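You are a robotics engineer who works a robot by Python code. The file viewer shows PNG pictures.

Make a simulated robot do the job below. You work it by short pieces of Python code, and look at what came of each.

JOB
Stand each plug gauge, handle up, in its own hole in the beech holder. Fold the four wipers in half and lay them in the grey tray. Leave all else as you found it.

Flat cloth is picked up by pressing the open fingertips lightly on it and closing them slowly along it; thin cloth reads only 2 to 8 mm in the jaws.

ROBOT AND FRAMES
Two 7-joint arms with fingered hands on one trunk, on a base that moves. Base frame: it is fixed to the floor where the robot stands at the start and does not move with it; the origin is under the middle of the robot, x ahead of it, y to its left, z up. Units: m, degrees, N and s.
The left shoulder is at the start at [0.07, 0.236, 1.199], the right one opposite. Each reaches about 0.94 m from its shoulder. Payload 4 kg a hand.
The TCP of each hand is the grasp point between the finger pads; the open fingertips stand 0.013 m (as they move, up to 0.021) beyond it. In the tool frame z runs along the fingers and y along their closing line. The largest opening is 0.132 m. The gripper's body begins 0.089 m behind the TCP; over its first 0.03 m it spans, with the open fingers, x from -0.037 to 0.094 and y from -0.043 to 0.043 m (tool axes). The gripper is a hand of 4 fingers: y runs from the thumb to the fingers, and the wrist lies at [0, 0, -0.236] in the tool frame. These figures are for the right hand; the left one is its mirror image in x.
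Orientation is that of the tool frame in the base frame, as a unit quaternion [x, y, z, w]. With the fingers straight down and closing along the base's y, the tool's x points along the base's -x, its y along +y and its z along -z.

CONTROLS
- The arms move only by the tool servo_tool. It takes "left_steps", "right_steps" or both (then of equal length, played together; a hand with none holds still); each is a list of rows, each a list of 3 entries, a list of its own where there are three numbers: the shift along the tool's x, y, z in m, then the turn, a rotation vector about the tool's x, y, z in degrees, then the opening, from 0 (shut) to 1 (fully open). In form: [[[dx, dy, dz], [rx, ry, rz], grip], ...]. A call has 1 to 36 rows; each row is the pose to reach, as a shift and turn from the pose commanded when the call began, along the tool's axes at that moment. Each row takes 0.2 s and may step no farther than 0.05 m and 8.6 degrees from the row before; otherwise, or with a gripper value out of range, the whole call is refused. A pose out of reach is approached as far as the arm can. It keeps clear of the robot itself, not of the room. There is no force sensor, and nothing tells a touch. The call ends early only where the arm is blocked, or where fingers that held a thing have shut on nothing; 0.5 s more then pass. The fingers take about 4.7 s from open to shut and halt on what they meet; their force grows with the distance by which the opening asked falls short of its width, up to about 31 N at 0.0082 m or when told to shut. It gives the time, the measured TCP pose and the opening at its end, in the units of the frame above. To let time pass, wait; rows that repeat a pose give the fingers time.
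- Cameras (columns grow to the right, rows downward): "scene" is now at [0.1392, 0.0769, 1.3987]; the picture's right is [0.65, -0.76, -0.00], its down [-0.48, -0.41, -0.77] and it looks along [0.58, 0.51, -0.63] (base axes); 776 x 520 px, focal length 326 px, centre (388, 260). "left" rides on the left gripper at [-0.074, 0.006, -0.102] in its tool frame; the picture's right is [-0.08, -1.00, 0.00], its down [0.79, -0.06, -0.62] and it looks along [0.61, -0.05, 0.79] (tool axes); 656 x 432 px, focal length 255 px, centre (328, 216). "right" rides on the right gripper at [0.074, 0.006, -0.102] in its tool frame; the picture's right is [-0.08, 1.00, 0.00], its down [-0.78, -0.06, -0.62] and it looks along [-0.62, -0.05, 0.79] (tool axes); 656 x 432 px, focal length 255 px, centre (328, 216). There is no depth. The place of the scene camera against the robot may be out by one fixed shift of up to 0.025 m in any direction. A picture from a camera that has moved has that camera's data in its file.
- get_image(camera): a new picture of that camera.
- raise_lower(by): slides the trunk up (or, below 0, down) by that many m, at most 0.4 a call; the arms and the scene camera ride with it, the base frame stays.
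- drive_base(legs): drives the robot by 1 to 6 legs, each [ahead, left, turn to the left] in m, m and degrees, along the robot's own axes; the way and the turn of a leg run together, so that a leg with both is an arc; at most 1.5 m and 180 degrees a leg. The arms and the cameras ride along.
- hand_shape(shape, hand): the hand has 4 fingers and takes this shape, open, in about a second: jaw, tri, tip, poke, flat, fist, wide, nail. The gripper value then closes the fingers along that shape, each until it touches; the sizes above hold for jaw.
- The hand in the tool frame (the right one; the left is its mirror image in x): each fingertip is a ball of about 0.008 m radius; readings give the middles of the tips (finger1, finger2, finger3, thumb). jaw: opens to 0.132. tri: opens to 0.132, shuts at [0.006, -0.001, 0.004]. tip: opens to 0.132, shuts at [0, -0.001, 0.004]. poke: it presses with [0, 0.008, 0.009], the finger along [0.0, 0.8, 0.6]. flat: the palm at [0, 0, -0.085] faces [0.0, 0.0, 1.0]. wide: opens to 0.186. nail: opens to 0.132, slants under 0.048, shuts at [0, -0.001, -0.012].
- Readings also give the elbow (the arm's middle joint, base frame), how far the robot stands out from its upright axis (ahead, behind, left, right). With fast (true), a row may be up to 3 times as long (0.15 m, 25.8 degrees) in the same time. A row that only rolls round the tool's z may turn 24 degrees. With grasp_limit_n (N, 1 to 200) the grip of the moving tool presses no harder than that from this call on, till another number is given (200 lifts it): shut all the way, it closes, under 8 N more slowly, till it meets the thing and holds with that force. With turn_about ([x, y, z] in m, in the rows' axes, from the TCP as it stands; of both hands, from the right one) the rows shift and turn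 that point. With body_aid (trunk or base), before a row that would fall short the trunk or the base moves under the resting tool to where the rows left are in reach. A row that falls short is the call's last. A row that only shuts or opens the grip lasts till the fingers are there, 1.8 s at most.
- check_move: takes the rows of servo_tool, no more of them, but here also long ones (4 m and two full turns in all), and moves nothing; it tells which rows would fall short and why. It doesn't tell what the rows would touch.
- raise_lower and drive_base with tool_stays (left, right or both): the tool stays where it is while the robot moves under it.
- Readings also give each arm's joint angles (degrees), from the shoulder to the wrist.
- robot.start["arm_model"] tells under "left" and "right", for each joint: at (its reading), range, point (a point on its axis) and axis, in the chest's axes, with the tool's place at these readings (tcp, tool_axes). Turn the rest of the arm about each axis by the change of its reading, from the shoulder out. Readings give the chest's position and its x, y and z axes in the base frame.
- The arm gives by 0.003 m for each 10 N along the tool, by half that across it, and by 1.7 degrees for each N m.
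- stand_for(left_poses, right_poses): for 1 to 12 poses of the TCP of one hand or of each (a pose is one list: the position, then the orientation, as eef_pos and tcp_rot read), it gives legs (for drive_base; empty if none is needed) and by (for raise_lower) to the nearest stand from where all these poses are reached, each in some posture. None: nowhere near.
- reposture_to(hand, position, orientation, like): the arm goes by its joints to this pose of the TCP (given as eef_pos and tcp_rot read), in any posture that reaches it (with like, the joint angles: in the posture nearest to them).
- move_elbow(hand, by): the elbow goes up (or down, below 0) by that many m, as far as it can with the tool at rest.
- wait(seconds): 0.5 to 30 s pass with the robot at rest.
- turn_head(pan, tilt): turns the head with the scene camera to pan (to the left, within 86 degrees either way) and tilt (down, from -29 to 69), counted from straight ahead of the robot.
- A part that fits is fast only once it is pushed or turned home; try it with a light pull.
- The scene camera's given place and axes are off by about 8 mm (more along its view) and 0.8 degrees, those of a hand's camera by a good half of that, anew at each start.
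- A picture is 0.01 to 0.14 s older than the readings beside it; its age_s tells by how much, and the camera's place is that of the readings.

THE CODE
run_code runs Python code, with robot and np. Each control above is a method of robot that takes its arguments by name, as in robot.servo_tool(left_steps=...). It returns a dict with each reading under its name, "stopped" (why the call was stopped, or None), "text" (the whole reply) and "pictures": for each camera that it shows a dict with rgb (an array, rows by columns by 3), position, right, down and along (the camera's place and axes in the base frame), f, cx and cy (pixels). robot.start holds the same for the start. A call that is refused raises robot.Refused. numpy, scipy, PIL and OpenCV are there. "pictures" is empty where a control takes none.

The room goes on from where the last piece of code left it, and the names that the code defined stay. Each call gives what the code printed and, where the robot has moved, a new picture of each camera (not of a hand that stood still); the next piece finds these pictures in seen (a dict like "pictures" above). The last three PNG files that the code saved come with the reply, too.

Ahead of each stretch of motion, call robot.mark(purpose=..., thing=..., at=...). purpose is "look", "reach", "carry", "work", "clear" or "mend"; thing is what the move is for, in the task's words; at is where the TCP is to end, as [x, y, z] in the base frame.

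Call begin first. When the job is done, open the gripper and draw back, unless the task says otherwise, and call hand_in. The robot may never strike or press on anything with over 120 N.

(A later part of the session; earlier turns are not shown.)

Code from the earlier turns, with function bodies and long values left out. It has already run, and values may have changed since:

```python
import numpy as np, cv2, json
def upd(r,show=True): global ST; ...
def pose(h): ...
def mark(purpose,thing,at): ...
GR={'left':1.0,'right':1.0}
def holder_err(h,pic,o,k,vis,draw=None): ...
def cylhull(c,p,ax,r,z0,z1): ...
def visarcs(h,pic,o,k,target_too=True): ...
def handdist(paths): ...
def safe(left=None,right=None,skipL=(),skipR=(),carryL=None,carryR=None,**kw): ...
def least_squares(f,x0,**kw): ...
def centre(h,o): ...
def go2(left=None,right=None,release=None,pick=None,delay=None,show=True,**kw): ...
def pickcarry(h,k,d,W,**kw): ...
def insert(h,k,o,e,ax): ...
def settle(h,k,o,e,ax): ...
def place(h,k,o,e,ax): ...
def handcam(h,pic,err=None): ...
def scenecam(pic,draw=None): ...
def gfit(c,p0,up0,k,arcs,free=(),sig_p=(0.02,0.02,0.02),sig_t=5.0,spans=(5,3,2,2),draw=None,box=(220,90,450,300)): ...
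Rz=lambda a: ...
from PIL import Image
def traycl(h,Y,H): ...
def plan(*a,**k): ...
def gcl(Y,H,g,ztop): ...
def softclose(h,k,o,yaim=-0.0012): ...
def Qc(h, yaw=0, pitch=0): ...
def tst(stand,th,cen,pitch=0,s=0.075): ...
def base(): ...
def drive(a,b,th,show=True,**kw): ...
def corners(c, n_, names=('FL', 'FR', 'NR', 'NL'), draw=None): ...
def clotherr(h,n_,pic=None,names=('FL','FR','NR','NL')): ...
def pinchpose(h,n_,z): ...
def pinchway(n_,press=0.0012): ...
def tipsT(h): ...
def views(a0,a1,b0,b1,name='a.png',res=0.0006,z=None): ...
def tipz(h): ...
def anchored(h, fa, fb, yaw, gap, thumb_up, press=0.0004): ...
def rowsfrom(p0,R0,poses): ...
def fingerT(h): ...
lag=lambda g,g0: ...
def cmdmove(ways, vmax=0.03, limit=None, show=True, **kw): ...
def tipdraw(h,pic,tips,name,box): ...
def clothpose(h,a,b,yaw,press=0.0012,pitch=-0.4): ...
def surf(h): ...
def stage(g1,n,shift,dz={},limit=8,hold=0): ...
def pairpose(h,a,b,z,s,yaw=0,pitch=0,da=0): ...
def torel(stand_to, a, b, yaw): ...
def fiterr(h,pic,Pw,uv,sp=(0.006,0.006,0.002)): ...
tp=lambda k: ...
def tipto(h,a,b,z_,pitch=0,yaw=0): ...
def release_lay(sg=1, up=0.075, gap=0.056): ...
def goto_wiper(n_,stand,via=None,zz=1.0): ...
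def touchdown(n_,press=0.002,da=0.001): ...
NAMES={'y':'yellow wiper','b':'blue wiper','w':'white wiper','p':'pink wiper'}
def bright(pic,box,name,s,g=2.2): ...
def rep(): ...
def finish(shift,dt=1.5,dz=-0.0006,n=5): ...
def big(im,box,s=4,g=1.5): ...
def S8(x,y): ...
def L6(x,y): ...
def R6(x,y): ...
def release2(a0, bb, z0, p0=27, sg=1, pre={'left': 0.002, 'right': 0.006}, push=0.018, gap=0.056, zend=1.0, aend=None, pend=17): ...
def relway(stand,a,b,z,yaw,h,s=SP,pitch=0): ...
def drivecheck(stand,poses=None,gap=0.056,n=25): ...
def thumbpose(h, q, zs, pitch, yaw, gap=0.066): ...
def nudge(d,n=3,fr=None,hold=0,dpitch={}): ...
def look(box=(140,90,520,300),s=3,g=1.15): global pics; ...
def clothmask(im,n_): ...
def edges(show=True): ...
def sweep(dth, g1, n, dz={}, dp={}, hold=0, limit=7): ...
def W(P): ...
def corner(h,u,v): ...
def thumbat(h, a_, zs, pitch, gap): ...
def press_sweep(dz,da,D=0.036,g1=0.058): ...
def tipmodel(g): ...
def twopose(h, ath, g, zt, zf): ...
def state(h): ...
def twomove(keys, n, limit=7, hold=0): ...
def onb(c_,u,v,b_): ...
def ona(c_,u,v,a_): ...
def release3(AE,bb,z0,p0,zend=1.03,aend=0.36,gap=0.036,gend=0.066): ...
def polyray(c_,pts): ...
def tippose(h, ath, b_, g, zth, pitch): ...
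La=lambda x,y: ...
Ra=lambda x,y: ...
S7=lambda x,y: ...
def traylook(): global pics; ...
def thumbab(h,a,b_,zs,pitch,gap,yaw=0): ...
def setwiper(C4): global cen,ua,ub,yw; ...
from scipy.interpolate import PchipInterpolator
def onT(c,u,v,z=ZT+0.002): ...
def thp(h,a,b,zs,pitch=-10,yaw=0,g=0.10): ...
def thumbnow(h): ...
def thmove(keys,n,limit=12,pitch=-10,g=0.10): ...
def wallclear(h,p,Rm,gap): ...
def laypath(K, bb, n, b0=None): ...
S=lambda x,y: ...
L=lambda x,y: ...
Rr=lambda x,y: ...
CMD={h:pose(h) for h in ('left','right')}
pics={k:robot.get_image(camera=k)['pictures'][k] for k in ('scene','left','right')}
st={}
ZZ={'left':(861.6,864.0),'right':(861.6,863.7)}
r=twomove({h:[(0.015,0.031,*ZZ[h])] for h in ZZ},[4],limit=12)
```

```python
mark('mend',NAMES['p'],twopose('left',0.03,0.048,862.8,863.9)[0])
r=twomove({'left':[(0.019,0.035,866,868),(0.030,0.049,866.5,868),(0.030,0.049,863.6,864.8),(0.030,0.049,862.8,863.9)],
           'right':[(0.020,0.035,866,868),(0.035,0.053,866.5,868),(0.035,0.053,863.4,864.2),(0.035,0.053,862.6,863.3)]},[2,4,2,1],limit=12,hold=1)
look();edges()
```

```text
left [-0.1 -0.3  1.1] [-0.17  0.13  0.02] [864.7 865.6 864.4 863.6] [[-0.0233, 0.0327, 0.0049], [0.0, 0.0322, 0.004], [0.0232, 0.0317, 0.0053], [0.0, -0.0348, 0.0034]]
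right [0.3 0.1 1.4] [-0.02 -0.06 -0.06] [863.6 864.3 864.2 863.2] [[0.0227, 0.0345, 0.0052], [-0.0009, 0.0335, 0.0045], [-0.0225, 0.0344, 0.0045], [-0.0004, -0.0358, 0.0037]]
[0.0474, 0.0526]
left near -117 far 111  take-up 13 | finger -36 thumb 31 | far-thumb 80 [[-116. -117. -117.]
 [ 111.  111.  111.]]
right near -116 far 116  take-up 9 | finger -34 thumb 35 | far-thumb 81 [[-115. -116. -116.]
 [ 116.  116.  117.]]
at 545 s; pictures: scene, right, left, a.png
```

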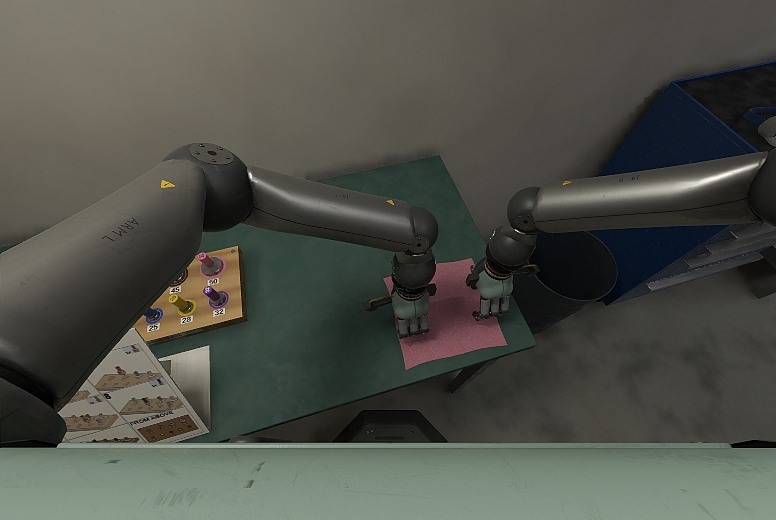

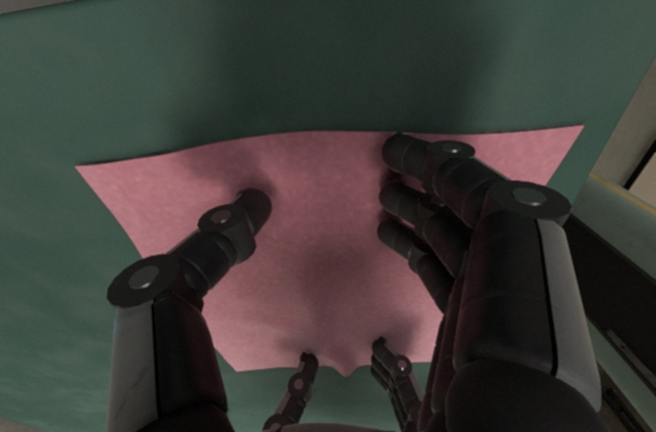

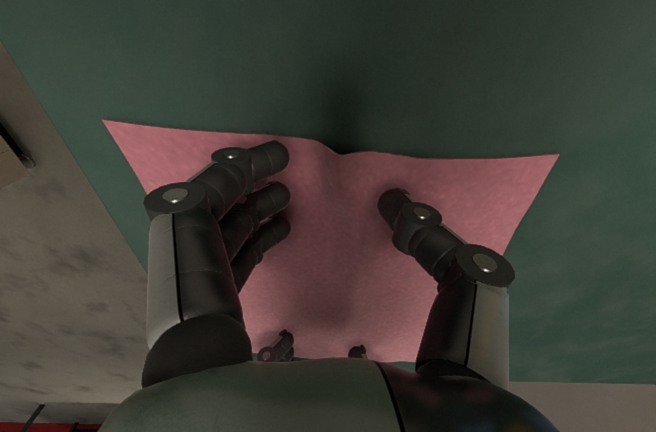

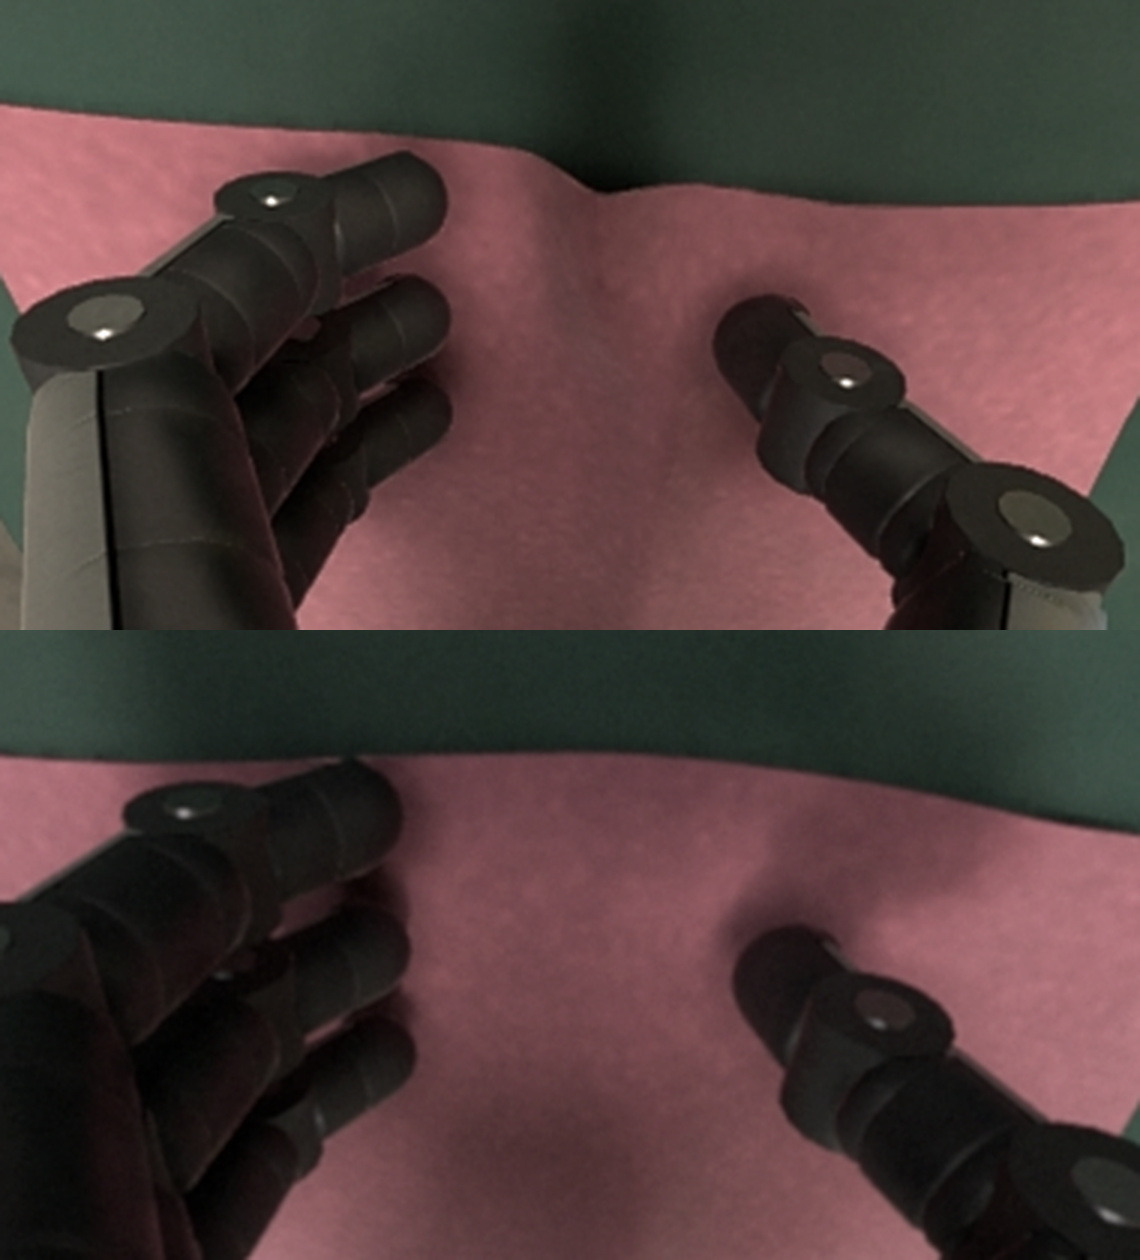

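```python
mark('work',NAMES['p'],twopose('left',0.016,0.035,862.8,863.9)[0])
r=twomove({'left':[(0.016,0.035,862.8,863.9)],'right':[(0.020,0.038,862.6,863.3)]},[6],limit=12)
look();edges()
```

```text
left [ 0.2 -0.4  0.5] [-0.02 -0.22 -0.15] [862.9 862.5 863.3 862.8] [[-0.0228, 0.0237, 0.0056], [0.0003, 0.0241, 0.006], [0.0236, 0.0229, 0.0052], [-0.0003, -0.0244, 0.0032]]
right [0.5 0.1 1.4] [-0.06  0.1  -0.14] [862.8 863.4 863.5 862.7] [[0.0229, 0.0267, 0.0058], [0.0003, 0.027, 0.0052], [-0.0227, 0.0259, 0.005], [-0.0006, -0.0262, 0.0034]]
[0.0326, 0.0366]
left near -116 far 109  take-up 16 | finger -35 thumb 14 | far-thumb 95 [[-116. -116. -117.]
 [ 109.  109.  109.]]
right near -115 far 116  take-up 9 | finger -35 thumb 18 | far-thumb 98 [[-115. -115. -116.]
 [ 116.  116.  117.]]
at 547 s; pictures: scene, right, left, a.png
```

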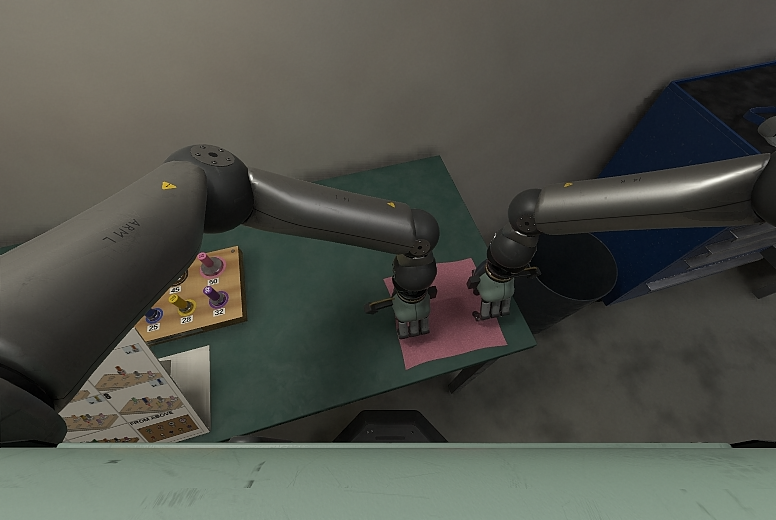

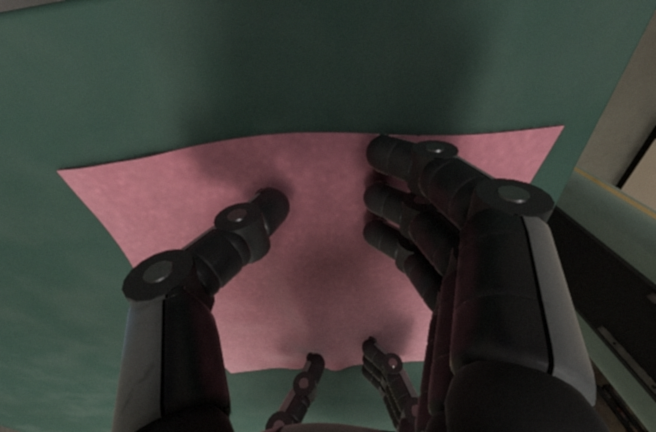

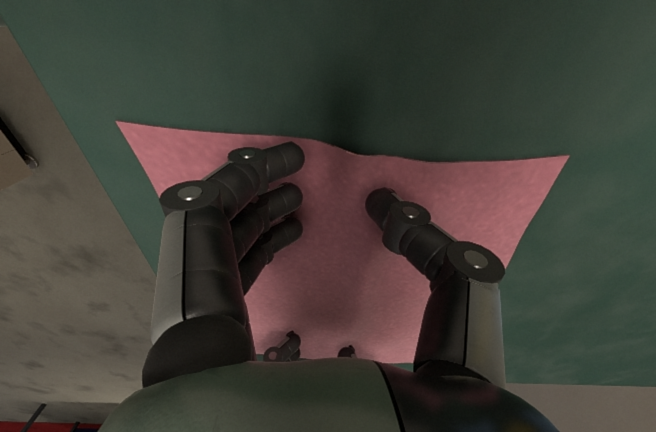

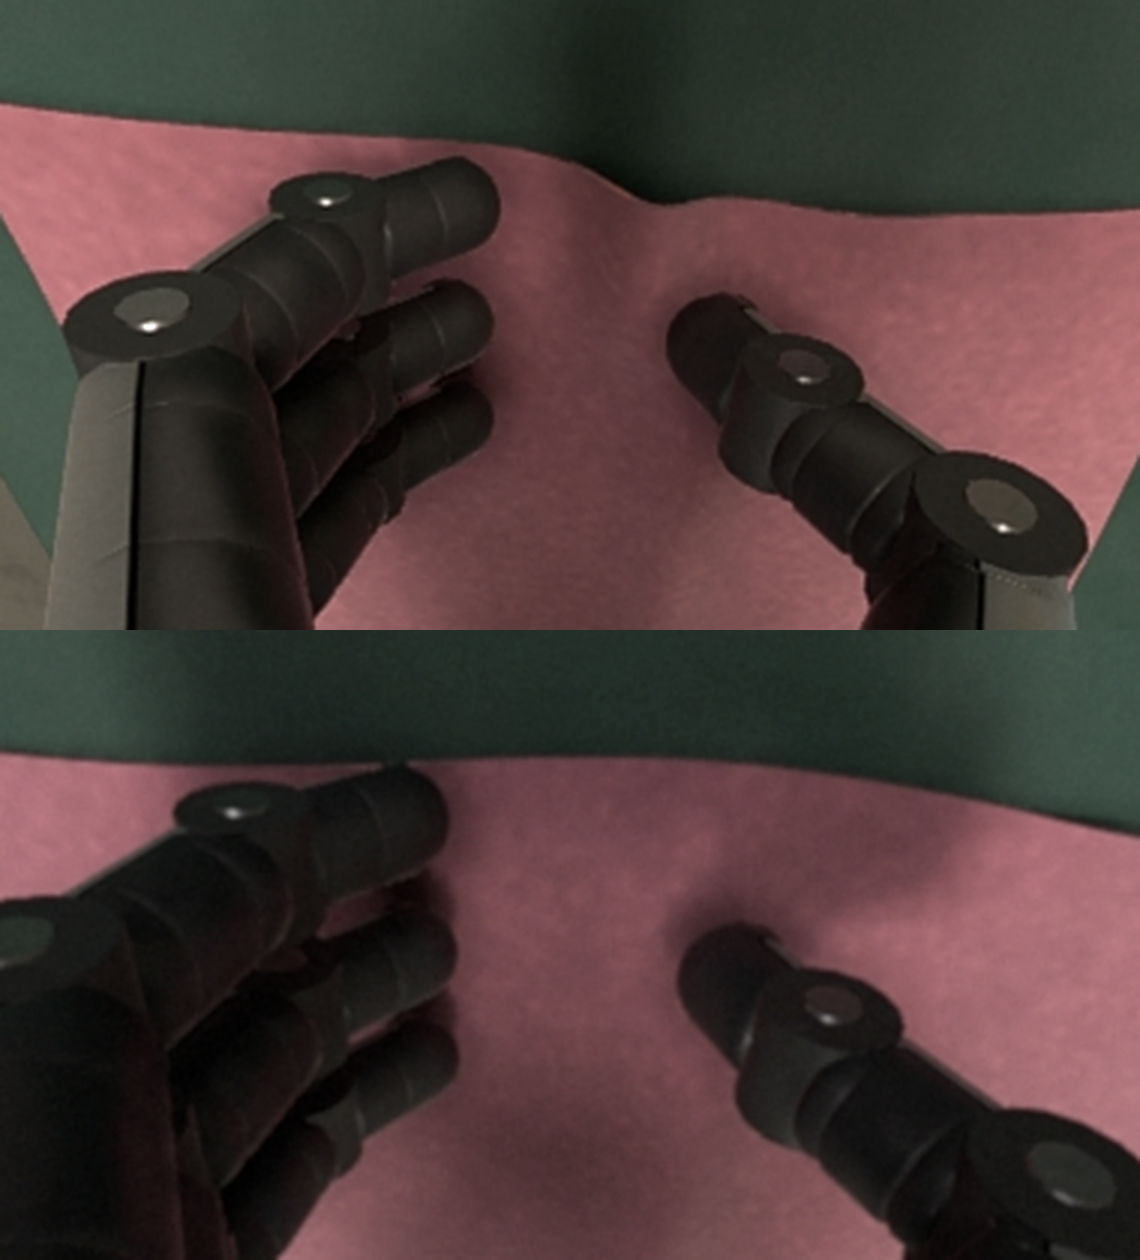

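```python
mark('mend',NAMES['p'],twopose('left',0.015,0.034,861.9,863.0)[0])
r=twomove({'left':[(0.018,0.036,866,867),(0.032,0.050,866.5,867),(0.032,0.050,863.4,864.2),(0.032,0.050,861.9,863.0),(0.032,0.050,861.9,863.0),(0.017,0.035,861.9,863.0)],
           'right':[(0.022,0.040,866,867),(0.038,0.056,866.5,867),(0.038,0.056,863.4,864.2),(0.038,0.056,861.8,862.7),(0.038,0.056,861.8,862.7),(0.021,0.039,861.8,862.7)]},[1,4,2,1,1,8],limit=16)
look();edges()
```

```text
left [ 0.3 -0.6  2.8] [-0.12 -0.45 -0.15] [864.3 863.6 864.4 862.7] [[-0.023, 0.0258, 0.0055], [0.0004, 0.0255, 0.0063], [0.023, 0.0235, 0.0055], [-0.0001, -0.0259, 0.0047]]
right [0.5 0.5 2.3] [ 0.06 -0.41 -0.15] [864.4 863.2 863.6 863.7] [[0.0233, 0.0265, 0.0042], [-0.0003, 0.0258, 0.0054], [-0.023, 0.0274, 0.0051], [0.0002, -0.0277, 0.0028]]
[0.0326, 0.0373]
left near -117 far 108  take-up 16 | finger -35 thumb 16 | far-thumb 92 [[-116. -117. -118.]
 [ 109.  108.  108.]]
right near -116 far 108  take-up 17 | finger -33 thumb 20 | far-thumb 87 [[-115. -116. -116.]
 [ 108.  108.  108.]]
at 551 s; pictures: scene, a.png
```

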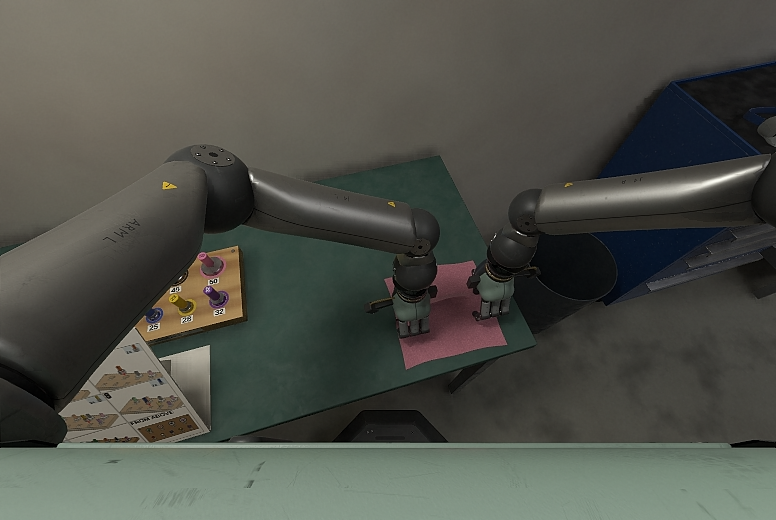

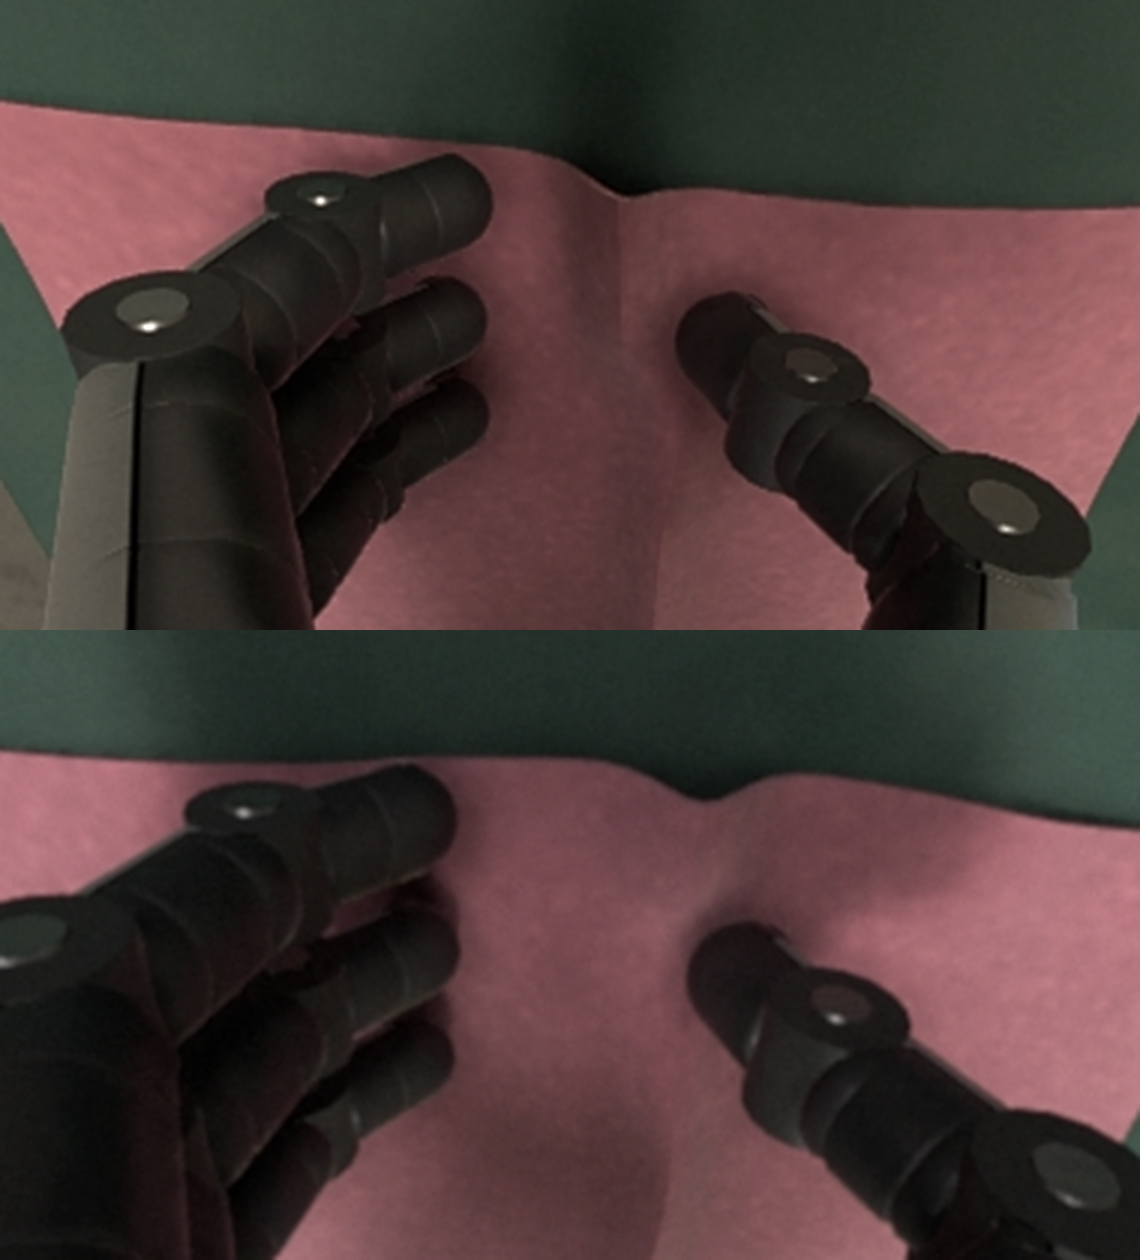

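```python
mark('work',NAMES['p'],twopose('left',0.005,0.024,862.4,863.0)[0])
r=twomove({'left':[(0.005,0.024,862.4,863.2)],'right':[(0.007,0.025,862.1,862.8)]},[6],limit=12)
look();edges()
```

```text
left [-0.  -0.6  0.9] [-0.09 -0.23 -0.15] [864.9 863.6 863.7 863.8] [[-0.0224, 0.0143, 0.003], [0.0003, 0.0163, 0.0044], [0.0225, 0.0141, 0.0043], [-0.0003, -0.0154, 0.0017]]
right [0.1 0.5 1.3] [ 0.17 -0.3  -0.15] [863.4 863.5 864.3 863.5] [[0.0233, 0.0151, 0.004], [-0.0001, 0.0145, 0.004], [-0.0229, 0.0171, 0.0033], [0.0001, -0.0136, 0.0018]]
[0.0192, 0.0202]
left near -117 far 97  take-up 27 | finger -33 thumb -1 | far-thumb 98 [[-116. -117. -118.]
 [  97.   97.   97.]]
right near -115 far 85  take-up 41 | finger -29 thumb -1 | far-thumb 86 [[-114. -115. -115.]
 [  85.   85.   84.]]
at 553 s; pictures: scene, right, left, a.png
```

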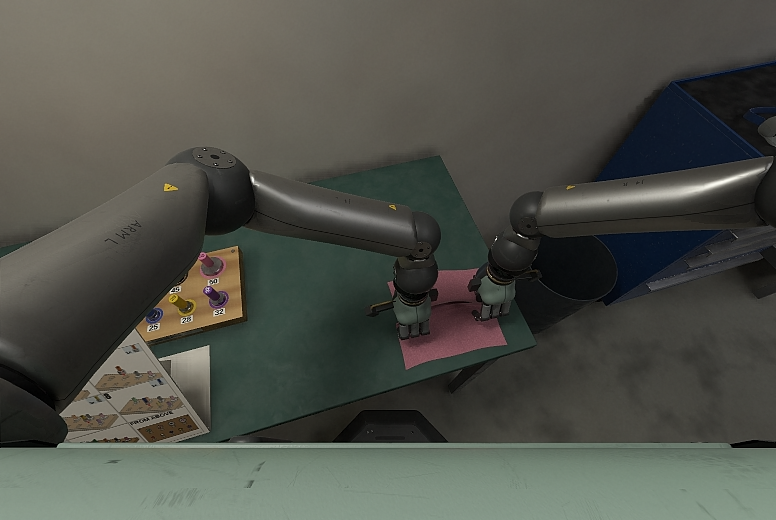

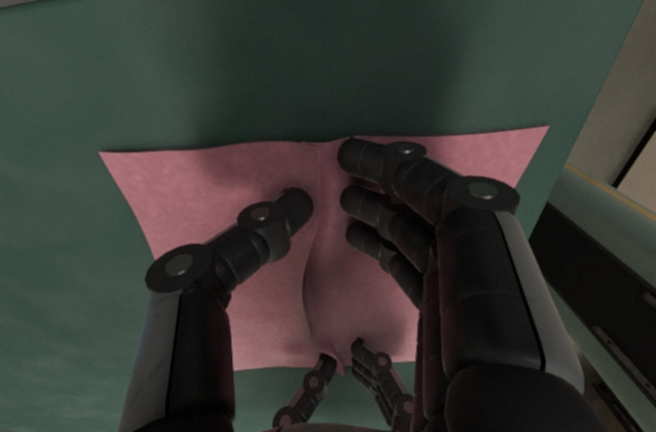

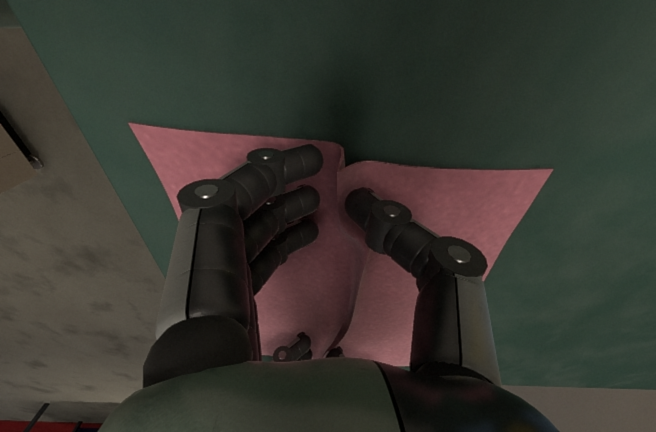

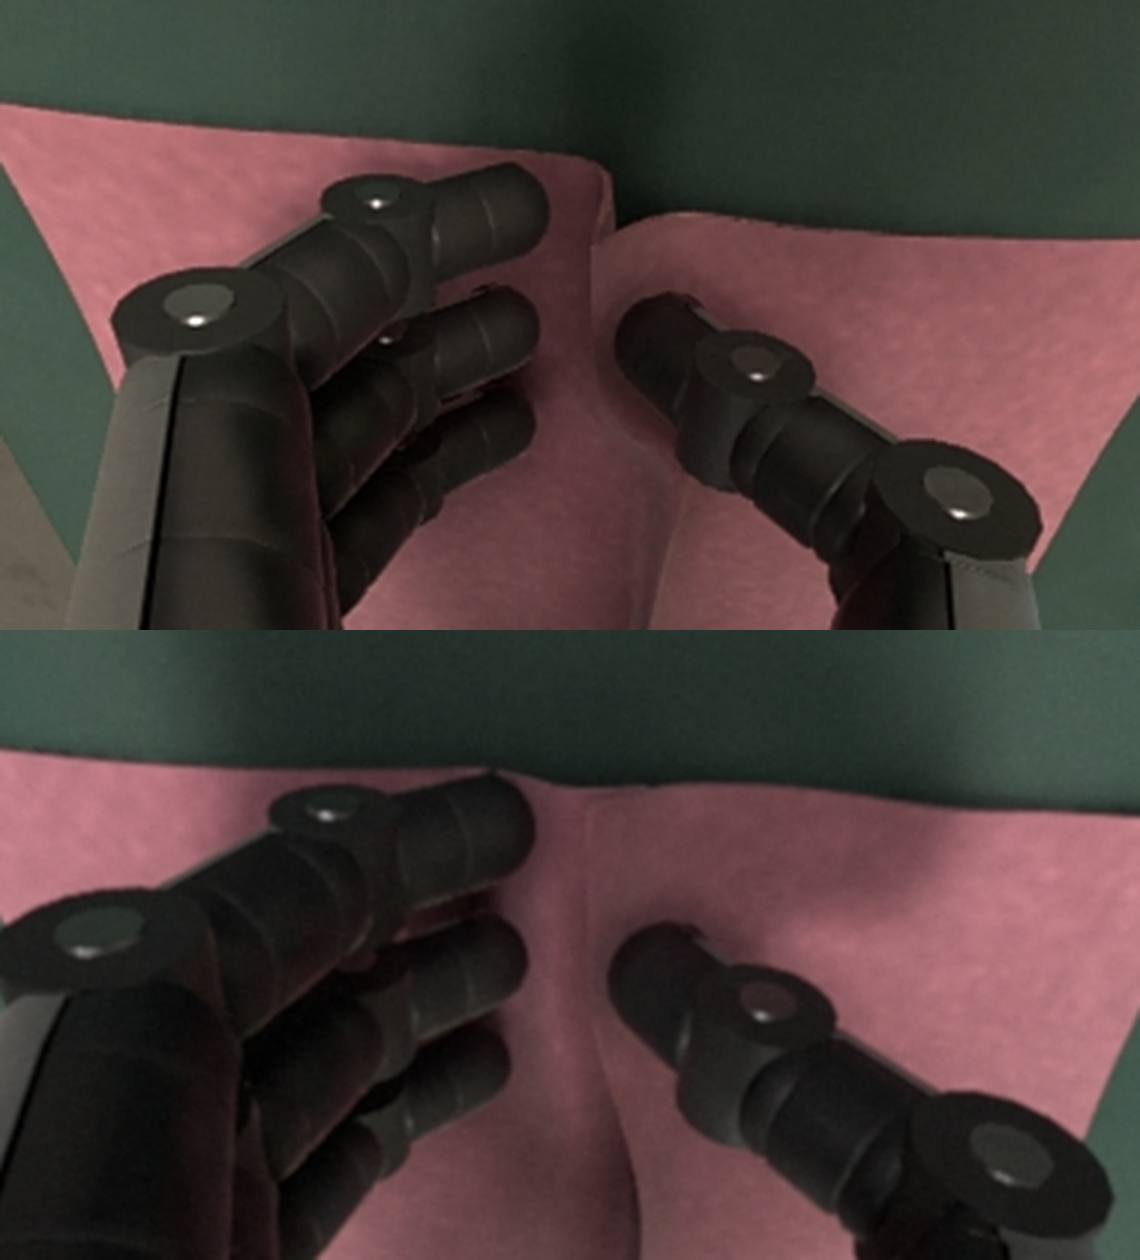

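```python
A=big(pics['left']['rgb'],(280,125,400,375),5,1.9);Bq=big(pics['right']['rgb'][:,::-1],(280,125,400,375),5,1.9)
Image.fromarray(np.hstack([A,Bq])).save('a.png')
sc=robot.get_image(camera='scene')['pictures']['scene'];Image.fromarray(big(sc['rgb'],(385,255,520,375),8,1.3)).save('b.png')
```

```text
at 553 s; pictures: a.png, b.png
```

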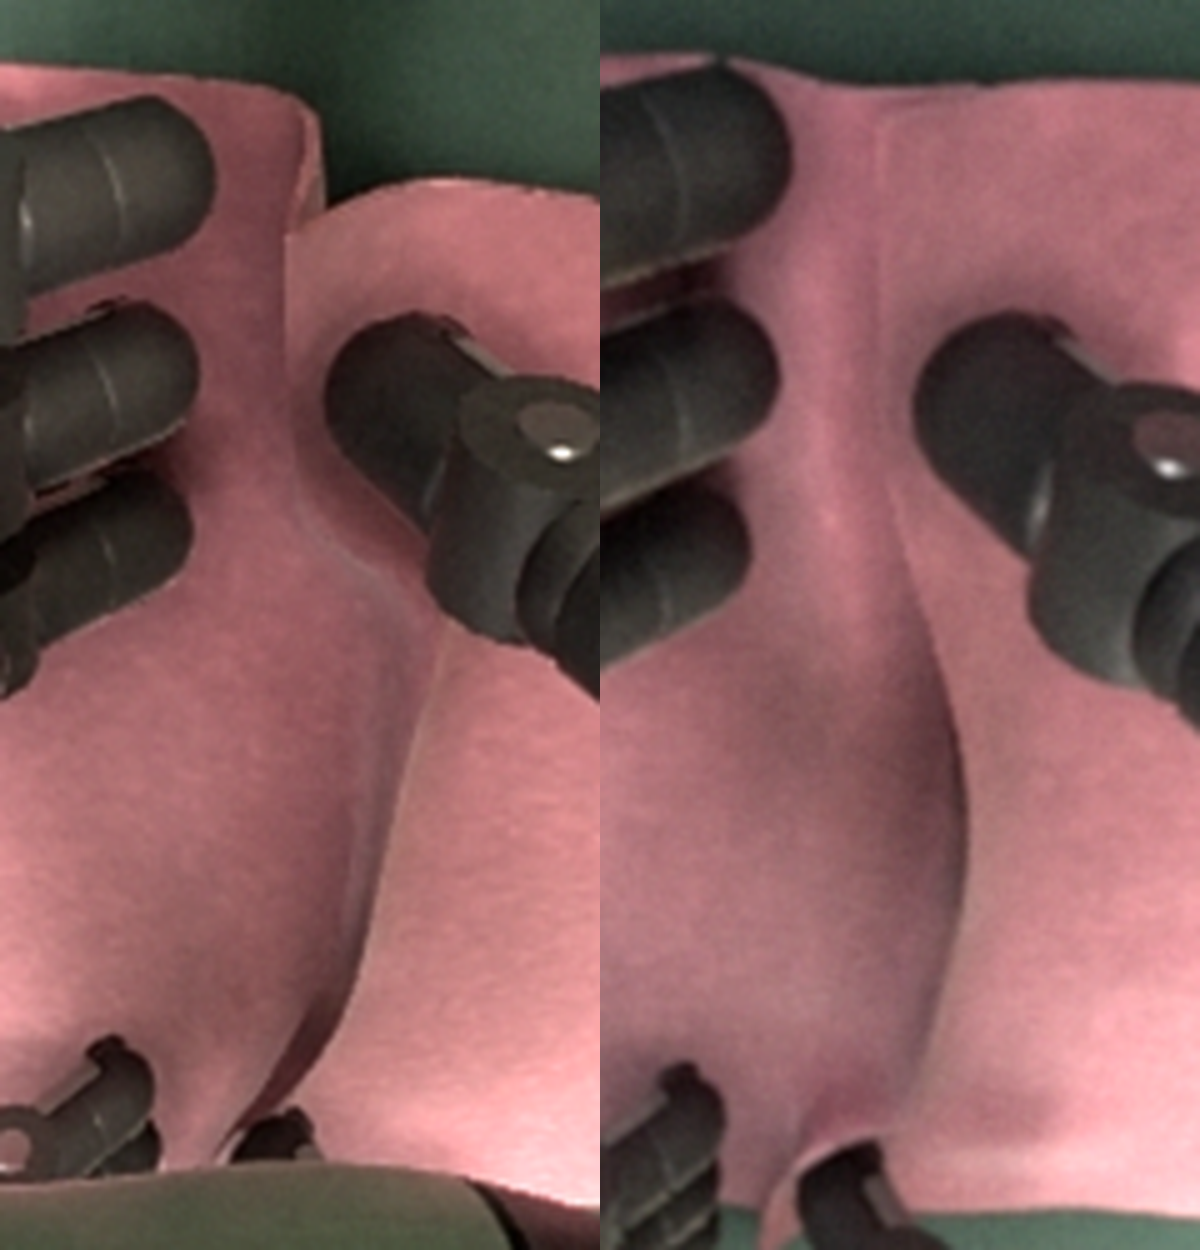

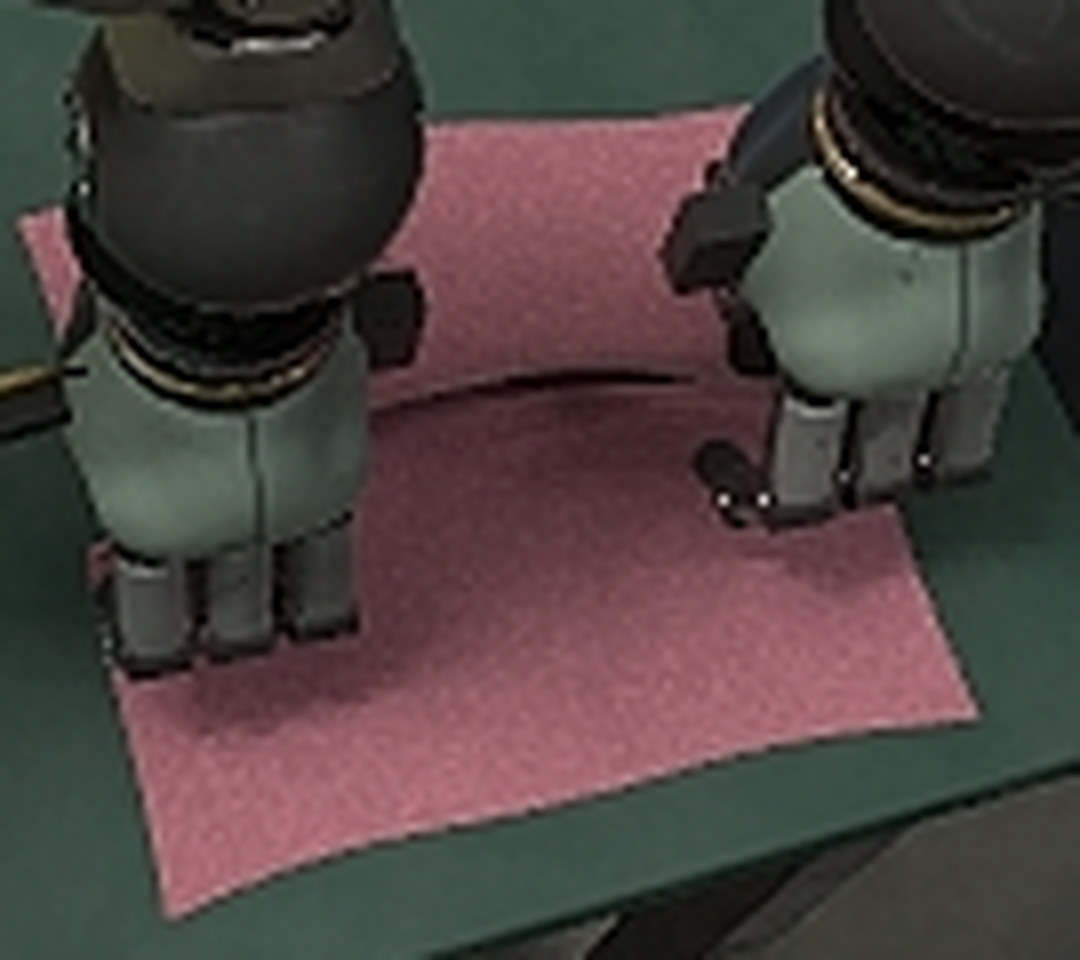

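```python
mark('mend',NAMES['p'],twopose('right',0.070,0.088,861.9,862.5)[0])
Lk=(0.001,0.013,862.5,863.2)
r=twomove({'left':[(0.004,0.021,862.5,863.2),Lk,Lk,Lk,Lk],
           'right':[(0.008,0.026,868,867),(0.032,0.050,869,867),(0.032,0.050,863.4,864),(0.032,0.050,861.9,862.5),(0.070,0.088,861.9,862.5)]},[2,5,2,1,10],limit=12)
look();edges()
```

```text
left [-0.7 -0.4  1.6] [-0.12 -0.14 -0.32] [863.9 863.7 863.9 864.1] [[-0.0227, 0.0132, 0.0047], [-0.0002, 0.0118, 0.0049], [0.023, 0.0112, 0.0047], [-0.0009, -0.0112, 0.0018]]
right [ 0.5 -0.2  0.9] [-0.09 -0.04 -0.14] [862.8 862.2 863.8 863.2] [[0.0235, 0.0571, 0.0053], [0.0, 0.0521, 0.0059], [-0.0232, 0.0517, 0.0042], [0.0001, -0.0581, 0.0028]]
[0.0096, 0.0918]
left near -113 far 93  take-up 34 | finger -28 thumb -4 | far-thumb 97 [[-113. -113. -114.]
 [  94.   93.   93.]]
right near -118 far 116  take-up 7 | finger -35 thumb 75 | far-thumb 41 [[-117. -118. -118.]
 [ 116.  116.  117.]]
at 557 s; pictures: scene, right, left, a.png
```

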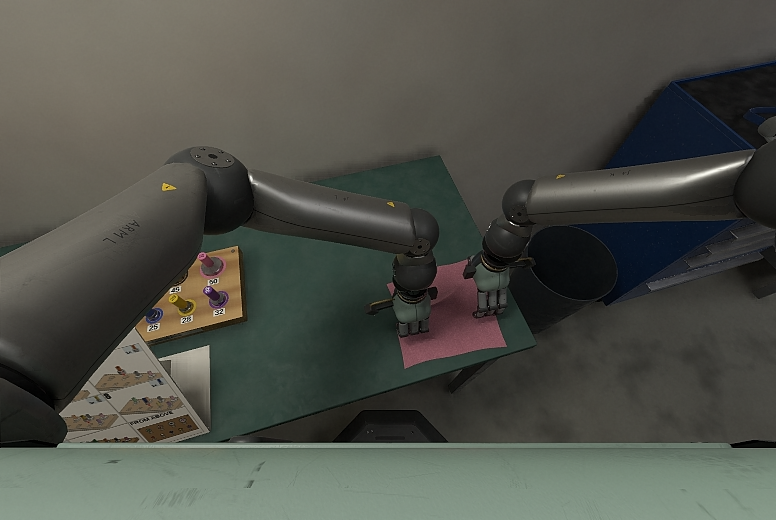

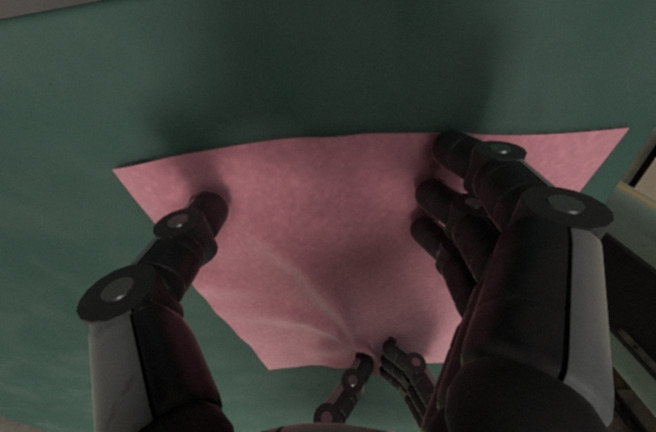

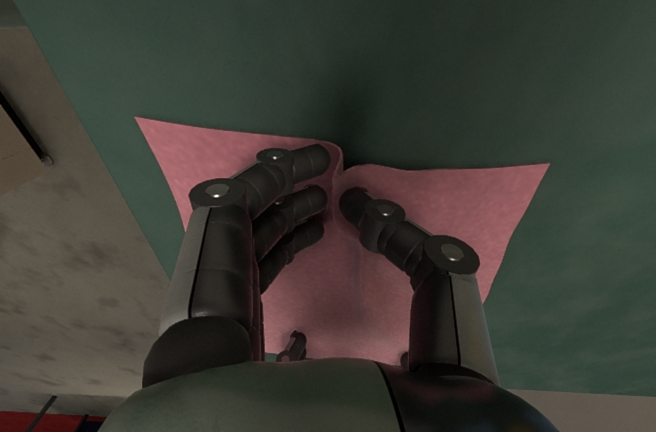

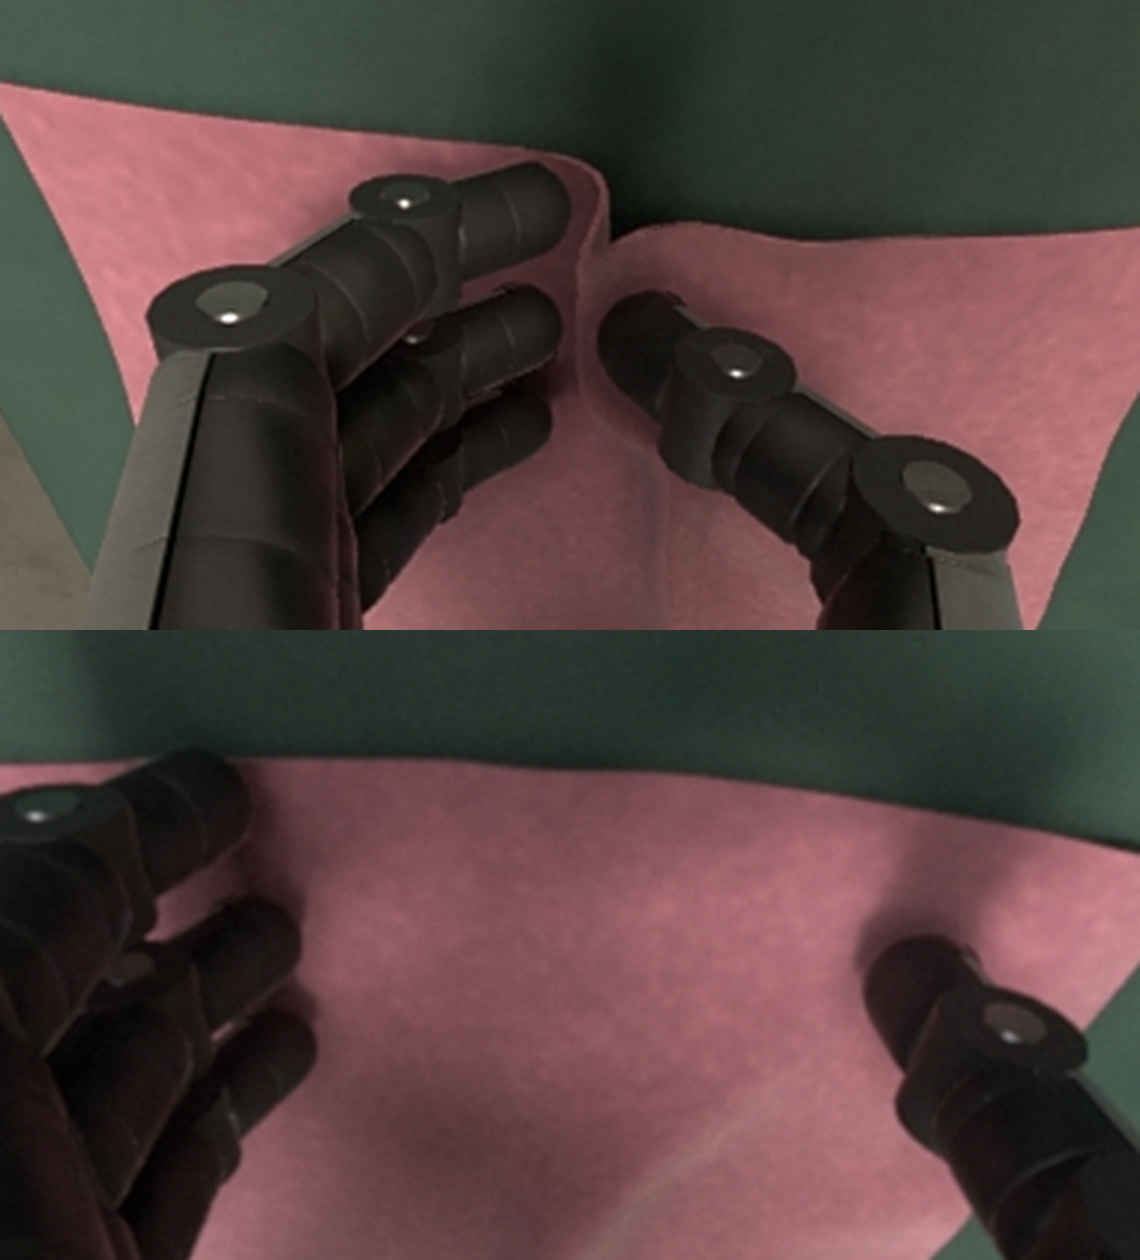

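```python
p0,R0=CMD['left'];PL=[(p0+[0,0,d],R0,0.0) for d in (0,0.0003,0.0008,0.0018,0.003,0.0045,0.0065,0.009,0.012,0.0155,0.019,0.022,0.024)]
k0=np.array(state('right'));K=np.array([[0,*k0],[2,0.068,0.086,868,868],[6,0.050,0.066,873,873],[11,0.030,0.045,872,873],[13,0.029,0.044,870,871]]);fI=PchipInterpolator(K[:,0],K[:,1:])
PR=[twopose('right',*fI(i)) for i in range(1,14)]
st={'left_steps':rowsfrom(p0,R0,PL),'right_steps':rowsfrom(*CMD['right'],PR)}
CMD['left']=PL[-1][:2];GR['left']=0.0;CMD['right']=PR[-1][:2];GR['right']=PR[-1][2]
mark('work',NAMES['p'],CMD['left'][0])
r=robot.servo_tool(**st,grasp_limit_n=7);upd(r,False);print(r['stopped']);rep();print([ST[h+'_finger_gap'] for h in ('left','right')])
if r['stopped']:
    for h in CMD: CMD[h]=pose(h)
look();edges()
```

```text
None
left [ 0.5  0.3 -0.5] [-0.21 -0.21 -0.16] [885.8 887.1 886.5 886.9] [[-0.0233, 0.0065, 0.0044], [0.0004, 0.0105, 0.0034], [0.0225, 0.0069, 0.0039], [0.0007, -0.0062, 0.0011]]
right [ 0.9  0.2 -0. ] [ 0.18 -0.04 -0.15] [868.6 868.7 870.4 868.6] [[0.023, 0.0306, 0.0062], [0.0004, 0.0304, 0.0062], [-0.0234, 0.0306, 0.0046], [-0.0003, -0.0314, 0.0038]]
[0.0045, 0.0438]
left near -113 far 89  take-up 39 | finger -25 thumb -8 | far-thumb 97 [[-112. -113. -113.]
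 [  90.   89.   88.]]
right near -118 far 105  take-up 17 | finger -32 thumb 30 | far-thumb 75 [[-118. -118. -119.]
 [ 105.  105.  106.]]
at 561 s; pictures: scene, right, left, a.png
```

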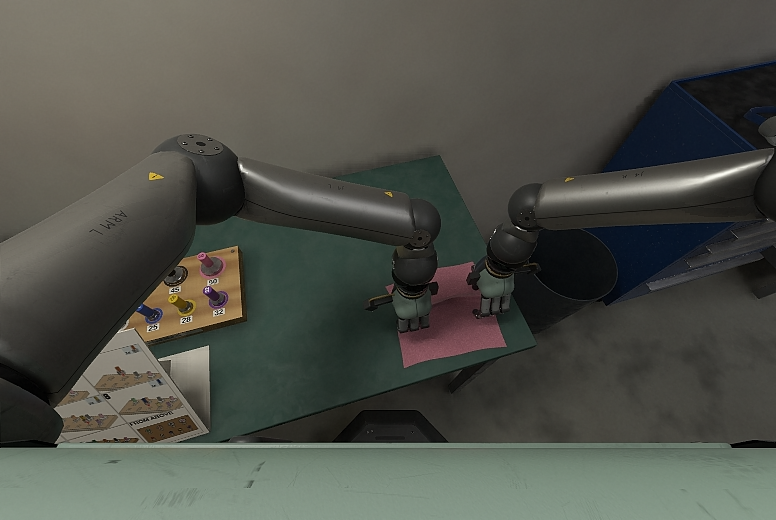

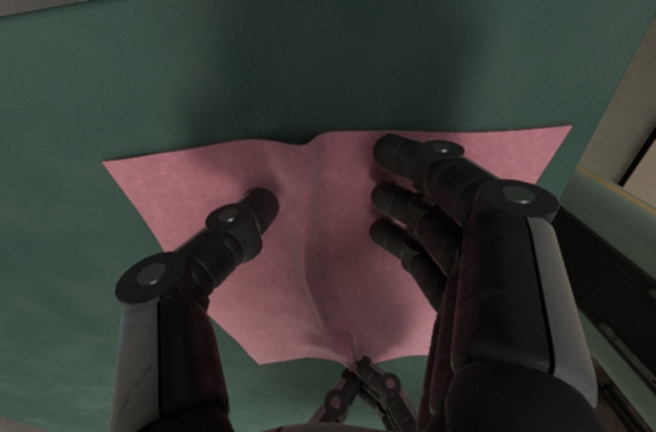

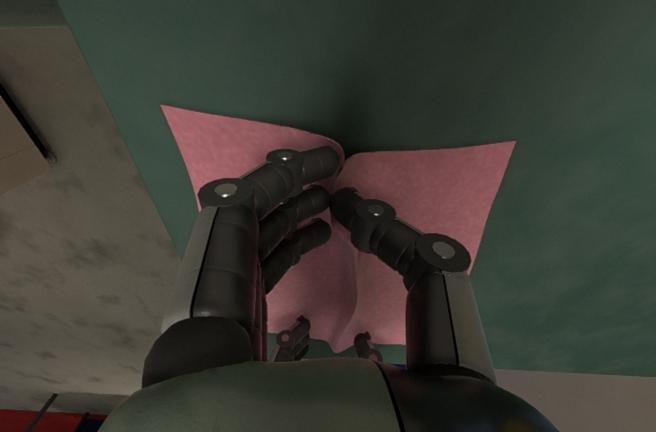

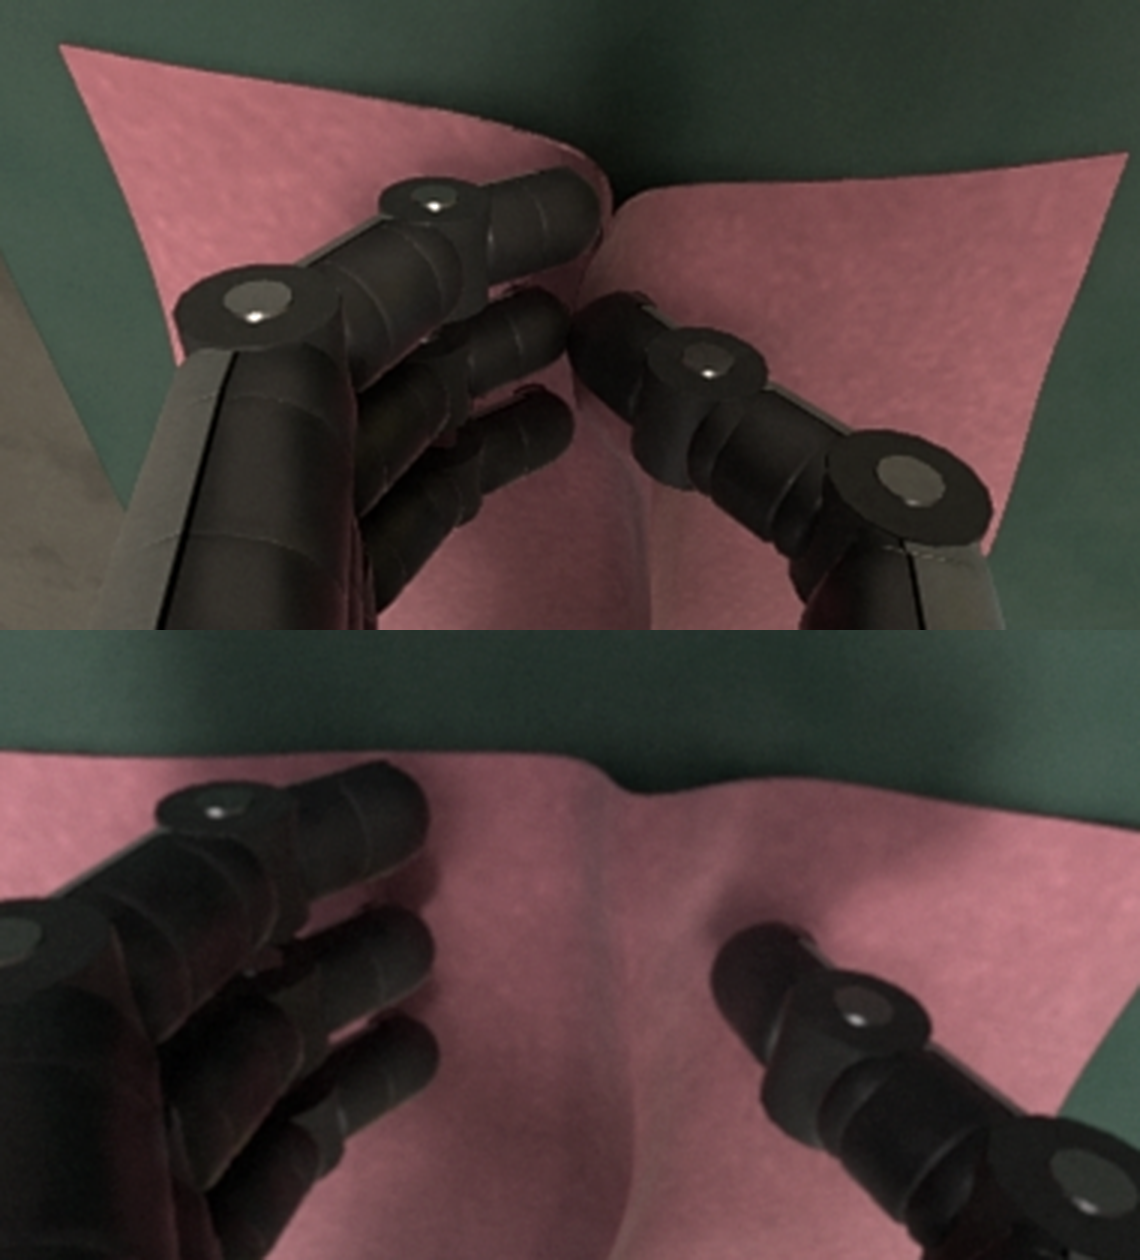

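```python
A=big(pics['left']['rgb'],(280,125,400,375),5,1.9);Bq=big(pics['right']['rgb'][:,::-1],(270,130,390,380),5,1.9)
Image.fromarray(np.hstack([A,Bq])).save('a.png')
Image.fromarray(big(pics['right']['rgb'][:,::-1],(260,320,350,410),11,2.2)).save('b.png')
```

```text
at 561 s; pictures: a.png, b.png
```

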